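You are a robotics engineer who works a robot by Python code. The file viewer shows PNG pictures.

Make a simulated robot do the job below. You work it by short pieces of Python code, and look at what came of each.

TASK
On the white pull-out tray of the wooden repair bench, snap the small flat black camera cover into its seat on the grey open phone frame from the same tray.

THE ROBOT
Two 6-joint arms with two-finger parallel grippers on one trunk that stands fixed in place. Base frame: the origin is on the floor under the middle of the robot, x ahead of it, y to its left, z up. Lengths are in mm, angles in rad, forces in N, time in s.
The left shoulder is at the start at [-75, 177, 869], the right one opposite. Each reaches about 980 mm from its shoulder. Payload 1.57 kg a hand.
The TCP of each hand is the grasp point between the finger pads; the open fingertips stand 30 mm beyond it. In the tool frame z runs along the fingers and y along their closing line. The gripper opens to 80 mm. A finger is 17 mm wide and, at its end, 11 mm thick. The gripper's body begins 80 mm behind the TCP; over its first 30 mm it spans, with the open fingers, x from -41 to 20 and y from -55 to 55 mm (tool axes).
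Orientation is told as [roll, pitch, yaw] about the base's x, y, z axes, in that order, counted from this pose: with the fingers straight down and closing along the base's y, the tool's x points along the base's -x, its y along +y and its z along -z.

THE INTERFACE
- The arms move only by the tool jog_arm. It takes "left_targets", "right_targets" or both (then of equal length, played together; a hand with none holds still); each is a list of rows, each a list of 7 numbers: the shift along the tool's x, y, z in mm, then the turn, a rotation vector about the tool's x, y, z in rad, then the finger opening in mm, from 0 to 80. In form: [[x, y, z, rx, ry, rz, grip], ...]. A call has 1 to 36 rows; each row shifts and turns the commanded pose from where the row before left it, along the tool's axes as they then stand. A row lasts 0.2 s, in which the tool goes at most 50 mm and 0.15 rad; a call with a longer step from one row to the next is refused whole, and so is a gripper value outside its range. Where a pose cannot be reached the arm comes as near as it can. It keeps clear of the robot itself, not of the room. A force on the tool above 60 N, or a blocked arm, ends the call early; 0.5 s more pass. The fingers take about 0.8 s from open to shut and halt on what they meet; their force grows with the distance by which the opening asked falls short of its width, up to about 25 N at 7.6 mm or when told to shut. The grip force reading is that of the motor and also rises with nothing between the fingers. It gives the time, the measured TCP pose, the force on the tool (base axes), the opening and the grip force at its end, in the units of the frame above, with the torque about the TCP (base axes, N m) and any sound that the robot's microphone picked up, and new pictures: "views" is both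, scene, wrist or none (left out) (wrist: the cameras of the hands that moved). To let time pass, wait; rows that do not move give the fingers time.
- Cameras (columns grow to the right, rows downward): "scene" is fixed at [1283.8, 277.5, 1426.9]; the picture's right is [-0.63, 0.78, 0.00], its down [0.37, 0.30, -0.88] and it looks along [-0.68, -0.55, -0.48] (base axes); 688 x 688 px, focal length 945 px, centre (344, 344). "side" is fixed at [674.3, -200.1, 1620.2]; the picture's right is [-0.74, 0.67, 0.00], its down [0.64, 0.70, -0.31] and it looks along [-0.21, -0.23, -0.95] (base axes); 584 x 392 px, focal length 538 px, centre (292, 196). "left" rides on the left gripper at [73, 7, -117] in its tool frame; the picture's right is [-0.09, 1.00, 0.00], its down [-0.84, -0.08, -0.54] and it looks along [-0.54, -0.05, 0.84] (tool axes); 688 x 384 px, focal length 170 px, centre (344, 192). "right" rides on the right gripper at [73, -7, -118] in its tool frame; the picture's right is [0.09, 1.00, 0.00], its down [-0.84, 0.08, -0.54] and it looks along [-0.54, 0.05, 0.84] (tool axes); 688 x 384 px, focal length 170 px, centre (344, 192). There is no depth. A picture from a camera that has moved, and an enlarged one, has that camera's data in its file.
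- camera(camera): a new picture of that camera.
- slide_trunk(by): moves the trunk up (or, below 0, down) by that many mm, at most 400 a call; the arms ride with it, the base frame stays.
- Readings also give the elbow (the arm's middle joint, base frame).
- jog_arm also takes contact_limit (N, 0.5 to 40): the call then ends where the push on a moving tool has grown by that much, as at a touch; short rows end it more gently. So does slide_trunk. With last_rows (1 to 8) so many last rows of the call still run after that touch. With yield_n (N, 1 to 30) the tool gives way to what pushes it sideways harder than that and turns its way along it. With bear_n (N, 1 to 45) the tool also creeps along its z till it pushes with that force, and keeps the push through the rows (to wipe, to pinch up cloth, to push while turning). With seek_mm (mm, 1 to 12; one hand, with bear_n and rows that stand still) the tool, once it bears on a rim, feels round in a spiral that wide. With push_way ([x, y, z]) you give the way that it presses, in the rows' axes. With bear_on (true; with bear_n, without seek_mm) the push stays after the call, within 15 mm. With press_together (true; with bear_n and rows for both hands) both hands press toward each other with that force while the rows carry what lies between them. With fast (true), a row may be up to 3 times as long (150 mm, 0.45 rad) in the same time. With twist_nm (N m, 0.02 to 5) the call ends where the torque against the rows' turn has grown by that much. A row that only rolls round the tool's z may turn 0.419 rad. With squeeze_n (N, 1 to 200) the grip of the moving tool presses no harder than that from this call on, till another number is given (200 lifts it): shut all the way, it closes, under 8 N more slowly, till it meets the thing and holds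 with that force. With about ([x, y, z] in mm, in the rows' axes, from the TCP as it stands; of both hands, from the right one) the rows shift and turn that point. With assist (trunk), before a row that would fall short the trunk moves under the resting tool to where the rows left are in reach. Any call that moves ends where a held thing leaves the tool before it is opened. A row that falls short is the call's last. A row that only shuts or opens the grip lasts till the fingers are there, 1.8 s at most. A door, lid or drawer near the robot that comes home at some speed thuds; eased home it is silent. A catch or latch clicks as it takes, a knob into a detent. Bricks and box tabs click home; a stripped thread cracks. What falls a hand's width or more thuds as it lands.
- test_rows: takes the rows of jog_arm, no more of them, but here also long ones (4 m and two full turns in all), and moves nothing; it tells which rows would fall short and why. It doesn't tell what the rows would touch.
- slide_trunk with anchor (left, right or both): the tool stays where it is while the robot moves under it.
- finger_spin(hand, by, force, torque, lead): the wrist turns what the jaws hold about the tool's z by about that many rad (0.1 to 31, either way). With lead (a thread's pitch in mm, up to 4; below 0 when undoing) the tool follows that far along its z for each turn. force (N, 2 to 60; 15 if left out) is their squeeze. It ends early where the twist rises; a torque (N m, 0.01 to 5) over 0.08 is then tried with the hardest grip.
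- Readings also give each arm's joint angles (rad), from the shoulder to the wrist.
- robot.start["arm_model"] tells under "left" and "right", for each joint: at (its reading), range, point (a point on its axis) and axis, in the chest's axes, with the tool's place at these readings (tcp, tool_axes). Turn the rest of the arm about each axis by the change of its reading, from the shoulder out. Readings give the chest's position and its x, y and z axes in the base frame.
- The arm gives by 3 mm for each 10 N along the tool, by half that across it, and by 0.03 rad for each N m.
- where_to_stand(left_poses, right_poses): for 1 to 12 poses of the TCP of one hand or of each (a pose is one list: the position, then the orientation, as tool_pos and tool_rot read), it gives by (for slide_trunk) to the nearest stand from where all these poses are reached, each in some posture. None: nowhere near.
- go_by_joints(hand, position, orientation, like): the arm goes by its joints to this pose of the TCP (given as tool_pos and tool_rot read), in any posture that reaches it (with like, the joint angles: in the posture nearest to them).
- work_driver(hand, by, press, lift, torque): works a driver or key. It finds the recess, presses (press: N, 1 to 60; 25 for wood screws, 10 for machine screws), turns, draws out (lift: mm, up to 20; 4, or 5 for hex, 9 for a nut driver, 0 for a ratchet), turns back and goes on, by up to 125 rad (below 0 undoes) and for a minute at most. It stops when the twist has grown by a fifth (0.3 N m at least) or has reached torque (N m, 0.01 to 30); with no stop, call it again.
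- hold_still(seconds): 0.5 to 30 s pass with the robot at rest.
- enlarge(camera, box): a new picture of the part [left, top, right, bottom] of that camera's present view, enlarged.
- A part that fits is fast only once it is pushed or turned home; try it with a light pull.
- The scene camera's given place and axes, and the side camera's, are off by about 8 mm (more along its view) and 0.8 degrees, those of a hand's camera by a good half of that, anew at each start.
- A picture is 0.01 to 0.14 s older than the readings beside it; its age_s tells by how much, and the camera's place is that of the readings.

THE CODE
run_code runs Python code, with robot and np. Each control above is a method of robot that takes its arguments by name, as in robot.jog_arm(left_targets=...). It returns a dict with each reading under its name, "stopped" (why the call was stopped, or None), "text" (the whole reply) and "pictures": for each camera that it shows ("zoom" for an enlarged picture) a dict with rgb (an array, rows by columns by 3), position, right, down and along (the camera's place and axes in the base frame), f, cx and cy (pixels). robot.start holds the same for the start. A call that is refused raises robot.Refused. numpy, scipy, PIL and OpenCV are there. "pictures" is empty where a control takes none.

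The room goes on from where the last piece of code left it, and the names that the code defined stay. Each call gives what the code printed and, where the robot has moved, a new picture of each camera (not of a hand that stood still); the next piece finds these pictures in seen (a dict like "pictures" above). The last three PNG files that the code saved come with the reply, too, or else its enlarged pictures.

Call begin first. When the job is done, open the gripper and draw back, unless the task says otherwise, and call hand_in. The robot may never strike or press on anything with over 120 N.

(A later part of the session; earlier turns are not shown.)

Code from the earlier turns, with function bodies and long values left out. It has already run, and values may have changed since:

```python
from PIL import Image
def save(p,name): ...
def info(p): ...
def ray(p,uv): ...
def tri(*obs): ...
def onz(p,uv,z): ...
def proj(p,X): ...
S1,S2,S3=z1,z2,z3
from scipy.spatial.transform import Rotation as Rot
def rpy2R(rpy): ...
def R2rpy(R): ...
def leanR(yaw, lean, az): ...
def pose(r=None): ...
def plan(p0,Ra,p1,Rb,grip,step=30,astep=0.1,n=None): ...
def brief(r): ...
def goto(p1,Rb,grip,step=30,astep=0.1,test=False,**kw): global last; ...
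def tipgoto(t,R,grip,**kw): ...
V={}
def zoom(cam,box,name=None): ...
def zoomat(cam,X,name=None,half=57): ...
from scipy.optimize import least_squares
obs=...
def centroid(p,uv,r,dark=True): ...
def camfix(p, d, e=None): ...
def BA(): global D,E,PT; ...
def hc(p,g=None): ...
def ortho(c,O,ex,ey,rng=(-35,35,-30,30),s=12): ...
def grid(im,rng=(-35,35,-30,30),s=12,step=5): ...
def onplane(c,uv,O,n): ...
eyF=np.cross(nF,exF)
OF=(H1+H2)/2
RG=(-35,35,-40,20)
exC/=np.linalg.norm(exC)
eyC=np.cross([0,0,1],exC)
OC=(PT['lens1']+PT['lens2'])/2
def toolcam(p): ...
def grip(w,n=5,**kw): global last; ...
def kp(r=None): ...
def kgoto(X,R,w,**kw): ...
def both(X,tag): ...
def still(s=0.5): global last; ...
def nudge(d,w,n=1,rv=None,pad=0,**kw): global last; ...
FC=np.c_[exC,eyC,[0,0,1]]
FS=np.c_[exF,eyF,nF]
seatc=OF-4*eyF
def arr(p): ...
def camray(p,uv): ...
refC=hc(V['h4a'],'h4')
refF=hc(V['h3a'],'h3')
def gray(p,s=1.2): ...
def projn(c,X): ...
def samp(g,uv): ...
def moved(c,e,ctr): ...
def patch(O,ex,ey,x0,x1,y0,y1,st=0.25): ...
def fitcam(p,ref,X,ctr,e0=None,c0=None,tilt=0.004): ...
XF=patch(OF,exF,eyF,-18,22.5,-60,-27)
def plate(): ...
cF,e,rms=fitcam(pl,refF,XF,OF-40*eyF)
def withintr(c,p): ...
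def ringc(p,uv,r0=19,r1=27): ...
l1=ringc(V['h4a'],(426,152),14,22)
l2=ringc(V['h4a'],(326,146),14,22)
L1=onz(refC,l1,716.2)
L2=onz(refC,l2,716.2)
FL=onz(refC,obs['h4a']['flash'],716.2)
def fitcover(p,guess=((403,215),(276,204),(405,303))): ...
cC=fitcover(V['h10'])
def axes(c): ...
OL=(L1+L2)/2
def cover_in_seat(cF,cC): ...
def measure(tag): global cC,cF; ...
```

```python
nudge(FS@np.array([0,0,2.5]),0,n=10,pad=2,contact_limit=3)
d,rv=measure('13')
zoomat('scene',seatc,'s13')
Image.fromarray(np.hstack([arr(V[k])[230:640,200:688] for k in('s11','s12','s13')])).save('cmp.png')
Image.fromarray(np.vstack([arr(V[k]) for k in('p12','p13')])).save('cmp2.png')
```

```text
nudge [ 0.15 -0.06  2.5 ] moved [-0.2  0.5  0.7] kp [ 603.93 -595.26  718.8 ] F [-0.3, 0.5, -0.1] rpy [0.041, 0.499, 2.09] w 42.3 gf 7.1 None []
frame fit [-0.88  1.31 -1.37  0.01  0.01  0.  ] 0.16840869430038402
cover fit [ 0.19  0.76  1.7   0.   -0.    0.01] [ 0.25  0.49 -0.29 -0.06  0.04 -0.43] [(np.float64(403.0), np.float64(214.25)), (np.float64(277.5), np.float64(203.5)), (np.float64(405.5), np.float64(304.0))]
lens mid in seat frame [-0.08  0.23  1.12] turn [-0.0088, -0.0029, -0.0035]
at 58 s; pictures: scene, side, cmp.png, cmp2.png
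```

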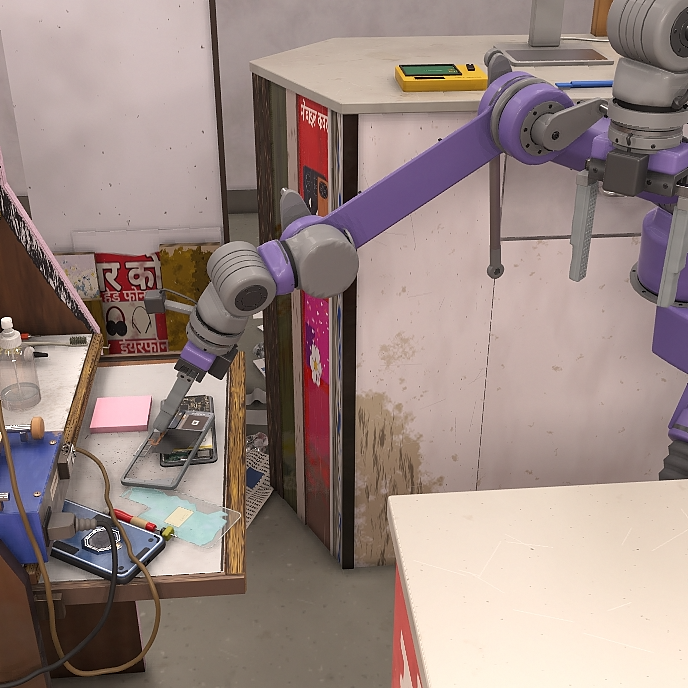

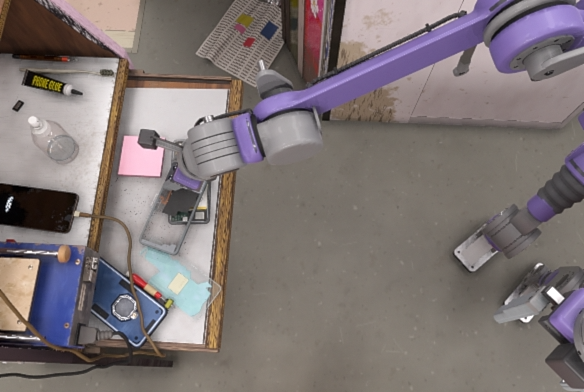

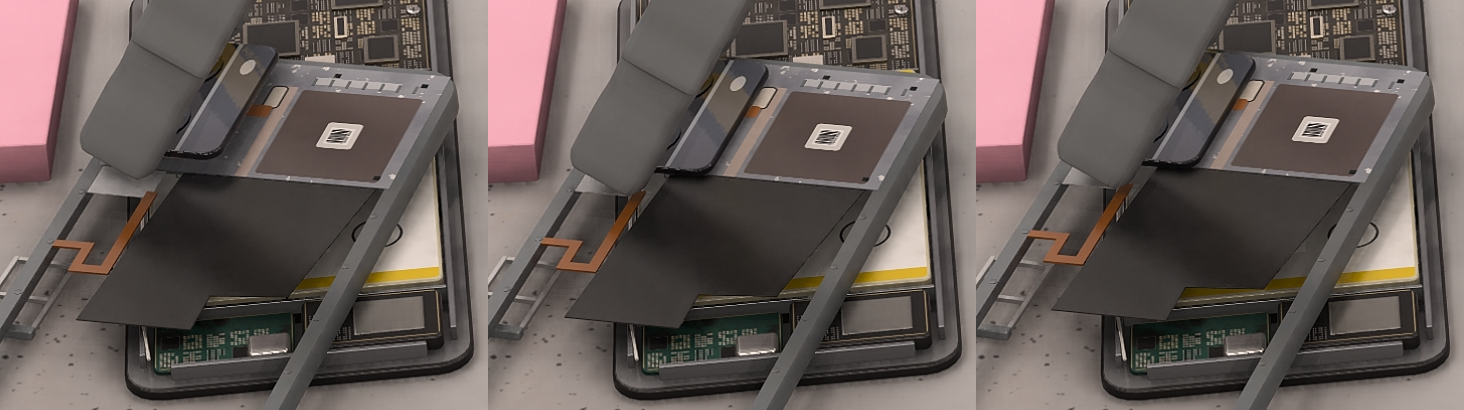

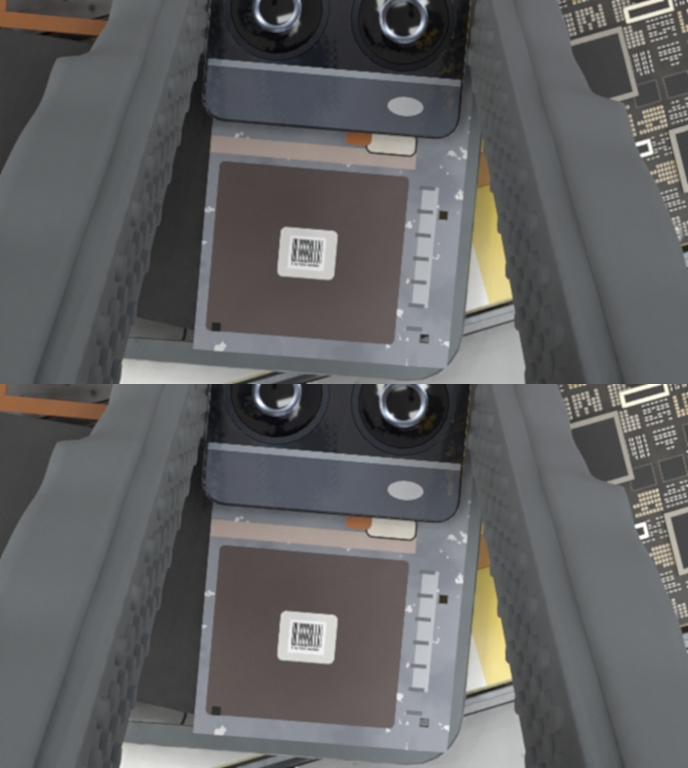

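```python
nudge(FS@np.array([0,0,-2.3]),0,n=10,pad=2,contact_limit=2.5)
grip(50,n=5)
nudge(FS@np.array([0,0,10]),50,n=8)
nudge([0,0,25],50,n=4,pad=1)
a=zoom('right',[286,143,401,207],'h14')
zoomat('scene',seatc,'s14')
```

```text
nudge [-0.13  0.05 -2.3 ] moved [ 0.2  0.  -1.9] kp [ 604.13 -595.26  716.9 ] F [0.0, -0.2, 0.8] rpy [0.041, 0.499, 2.09] w 42.3 gf 7.1 None []
t 61.8 tcp [ 601.5 -589.7  743.4] tip [ 607.55 -602.76  717.08] rpy [0.041, 0.499, 2.09] F [0.5, 0.1, -0.8] T [-0.03, 0.01, 0.01] w 50.4 gf 0.0 q [0.475, 1.033, 0.0, 1.908, -0.271, 1.045, -2.445] stopped None
  >> ["right joints allow a turn about the tool's z of: [5.411, -0.524]"]
nudge [ 0.58 -0.22  9.98] moved [ 1.9 -0.4 10.1] kp [ 606.03 -595.66  727.  ] F [0.0, 0.3, -0.1] rpy [0.041, 0.499, 2.09] w 50.4 gf 0.0 None []
nudge [ 0.  0. 25.] moved [-1.3  0.1 25.8] kp [ 604.73 -595.56  752.8 ] F [-0.1, 0.2, -0.4] rpy [0.041, 0.499, 2.09] w 50.4 gf 0.1 None []
at 65 s; pictures: scene, right, side, 177_zoom.png, 179_zoom.png
```

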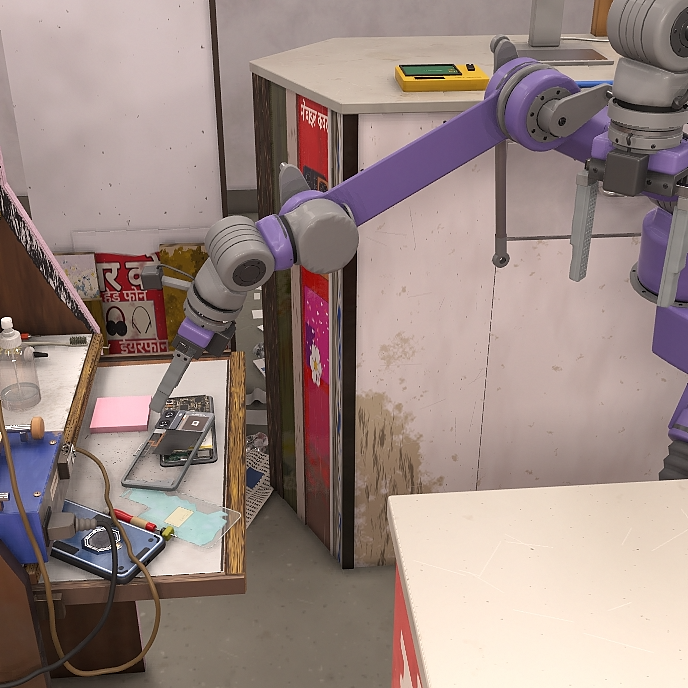

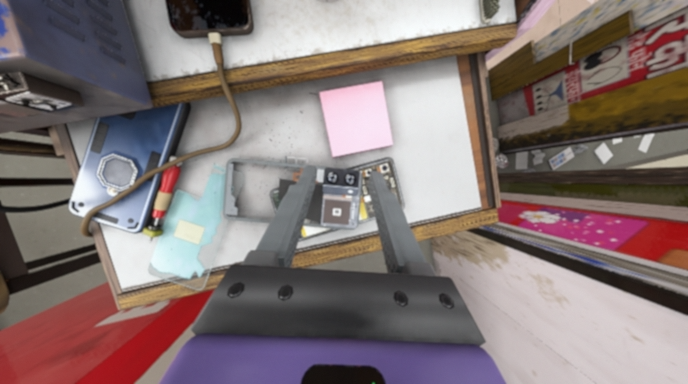

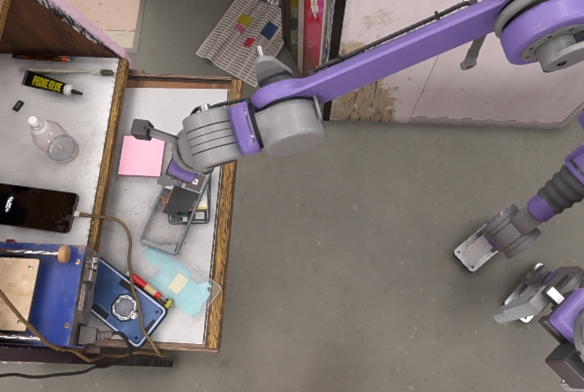

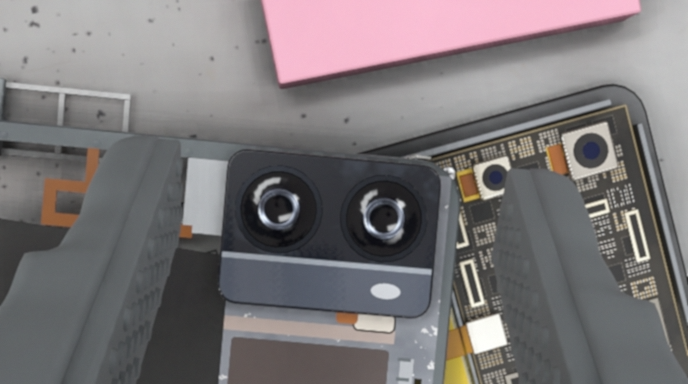

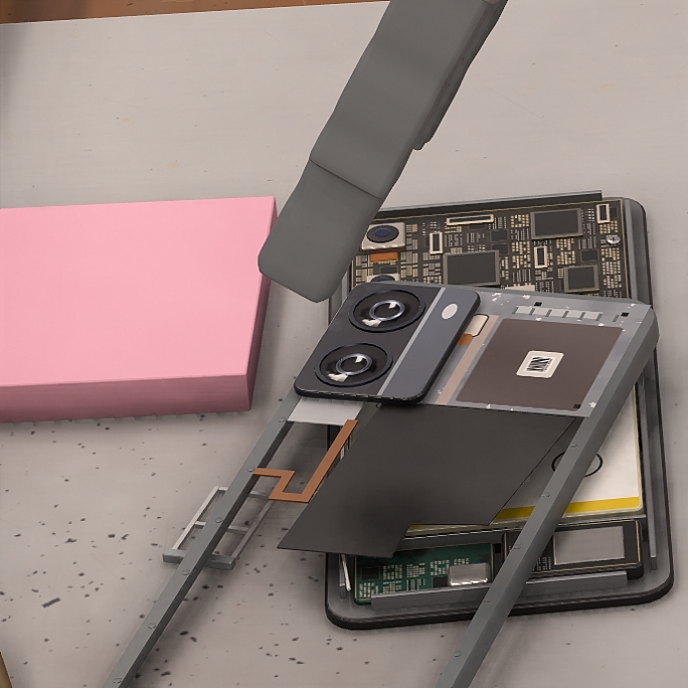

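```python
p,R=pose()
goto(p+[0,0,50],R,80)
p,R=pose()
goto([470,-480,950],R,80,test=True)
goto([470,-480,950],R,80)
still(2)
za=zoom('scene',[80,370,230,520]);zb=zoom('side',[120,126,218,192])
Image.fromarray(np.vstack([arr(S2),arr(zb)])).save('final_side.png')
Image.fromarray(arr(za)).save('final_scene.png')
```

```text
t 65.5 tcp [ 603.1 -591.5  829.6] tip [ 609.1  -604.47  803.22] rpy [0.041, 0.495, 2.09] F [0.6, 0.3, -0.6] T [0.0, 0.03, 0.03] w 79.7 gf 0.1 q [0.485, 0.911, 0.0, 1.744, -0.264, 1.044, -2.457] stopped None
  >> ["right joints allow a turn about the tool's z of: [5.411, -0.524]"]
every row is in reach
t 67.6 tcp [ 467.7 -477.8  948.9] tip [ 473.85 -490.87  922.61] rpy [0.039, 0.501, 2.092] F [-0.1, 0.5, -0.1] T [-0.01, 0.01, 0.02] w 79.7 gf 0.0 q [0.424, 0.264, 0.0, 1.826, -0.298, 1.058, -2.388] stopped None
  >> ["right joints allow a turn about the tool's z of: [5.411, -0.524]"]
still kp [ 470.59 -483.63  922.5 ] F [-1.0, -0.2, -0.1] T [-0.01, 0.03, 0.02] rpy [0.039, 0.499, 2.092] w 79.7 gf 0.1
at 70 s; pictures: scene, right, side, final_side.png, final_scene.png
```

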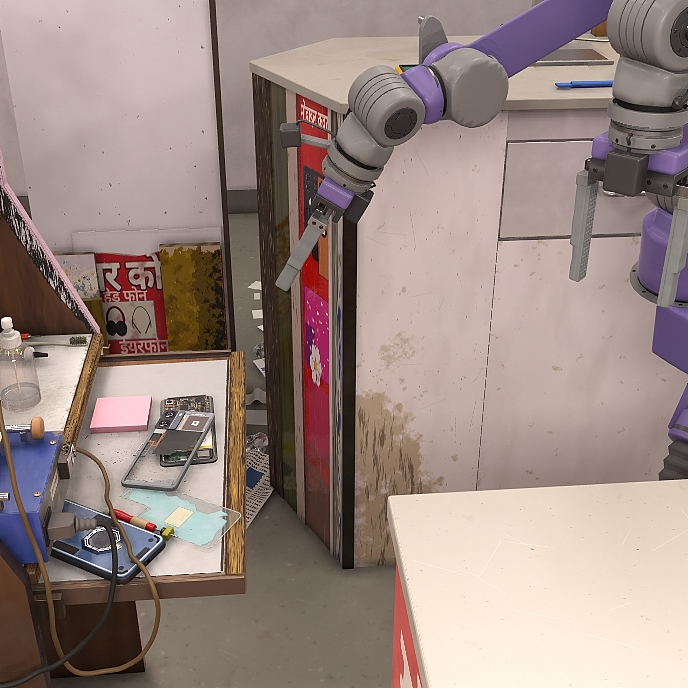

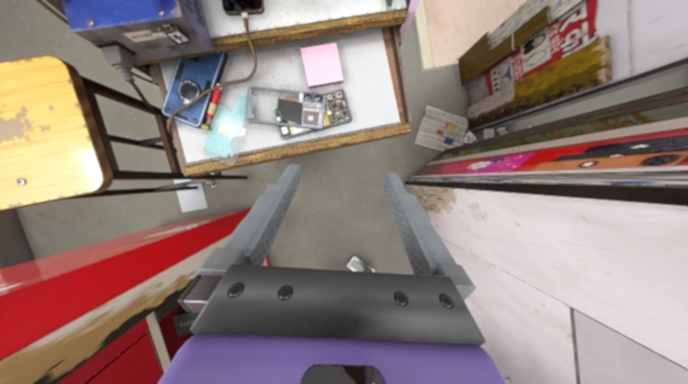

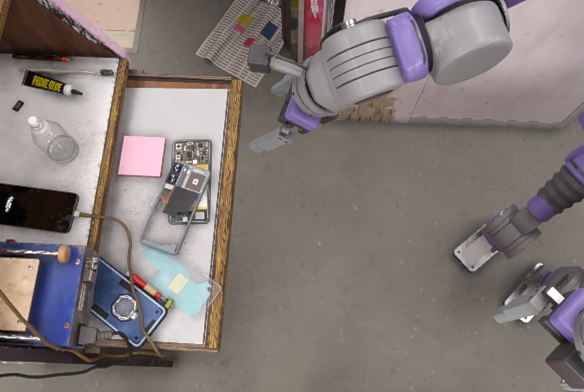

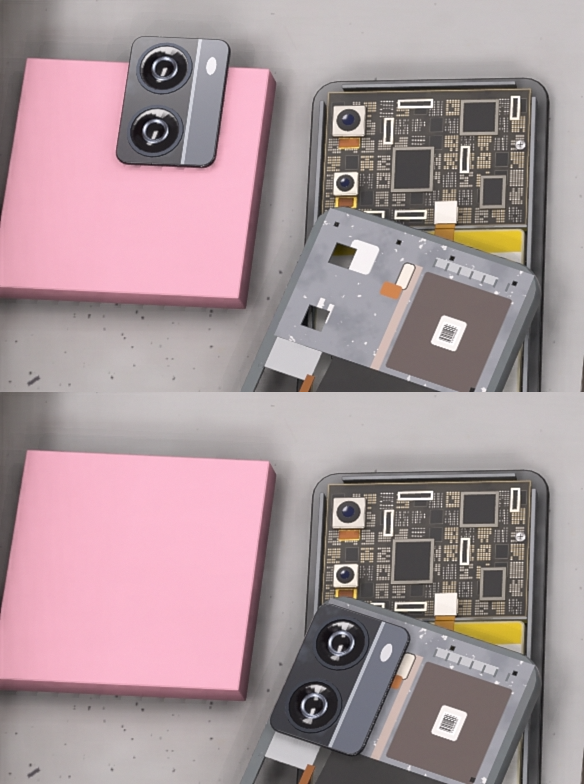

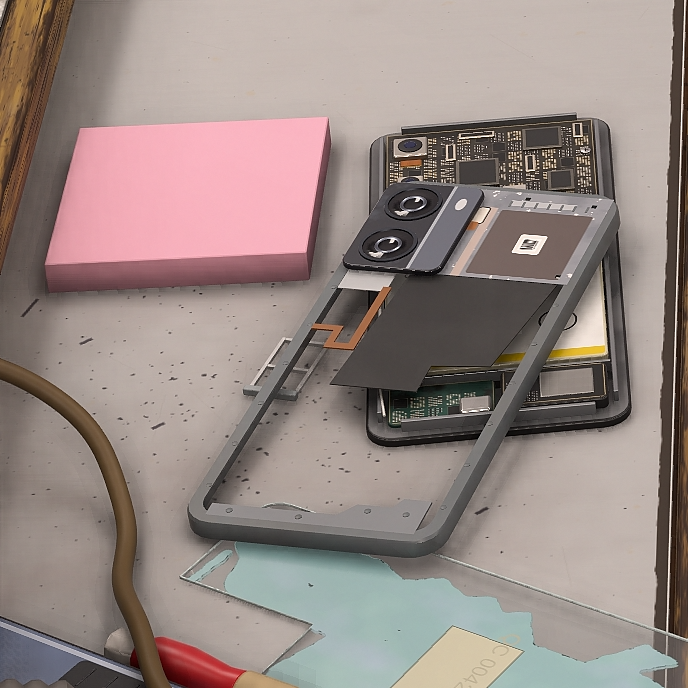

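Request:
hand_in()

```text
Handed in.
```

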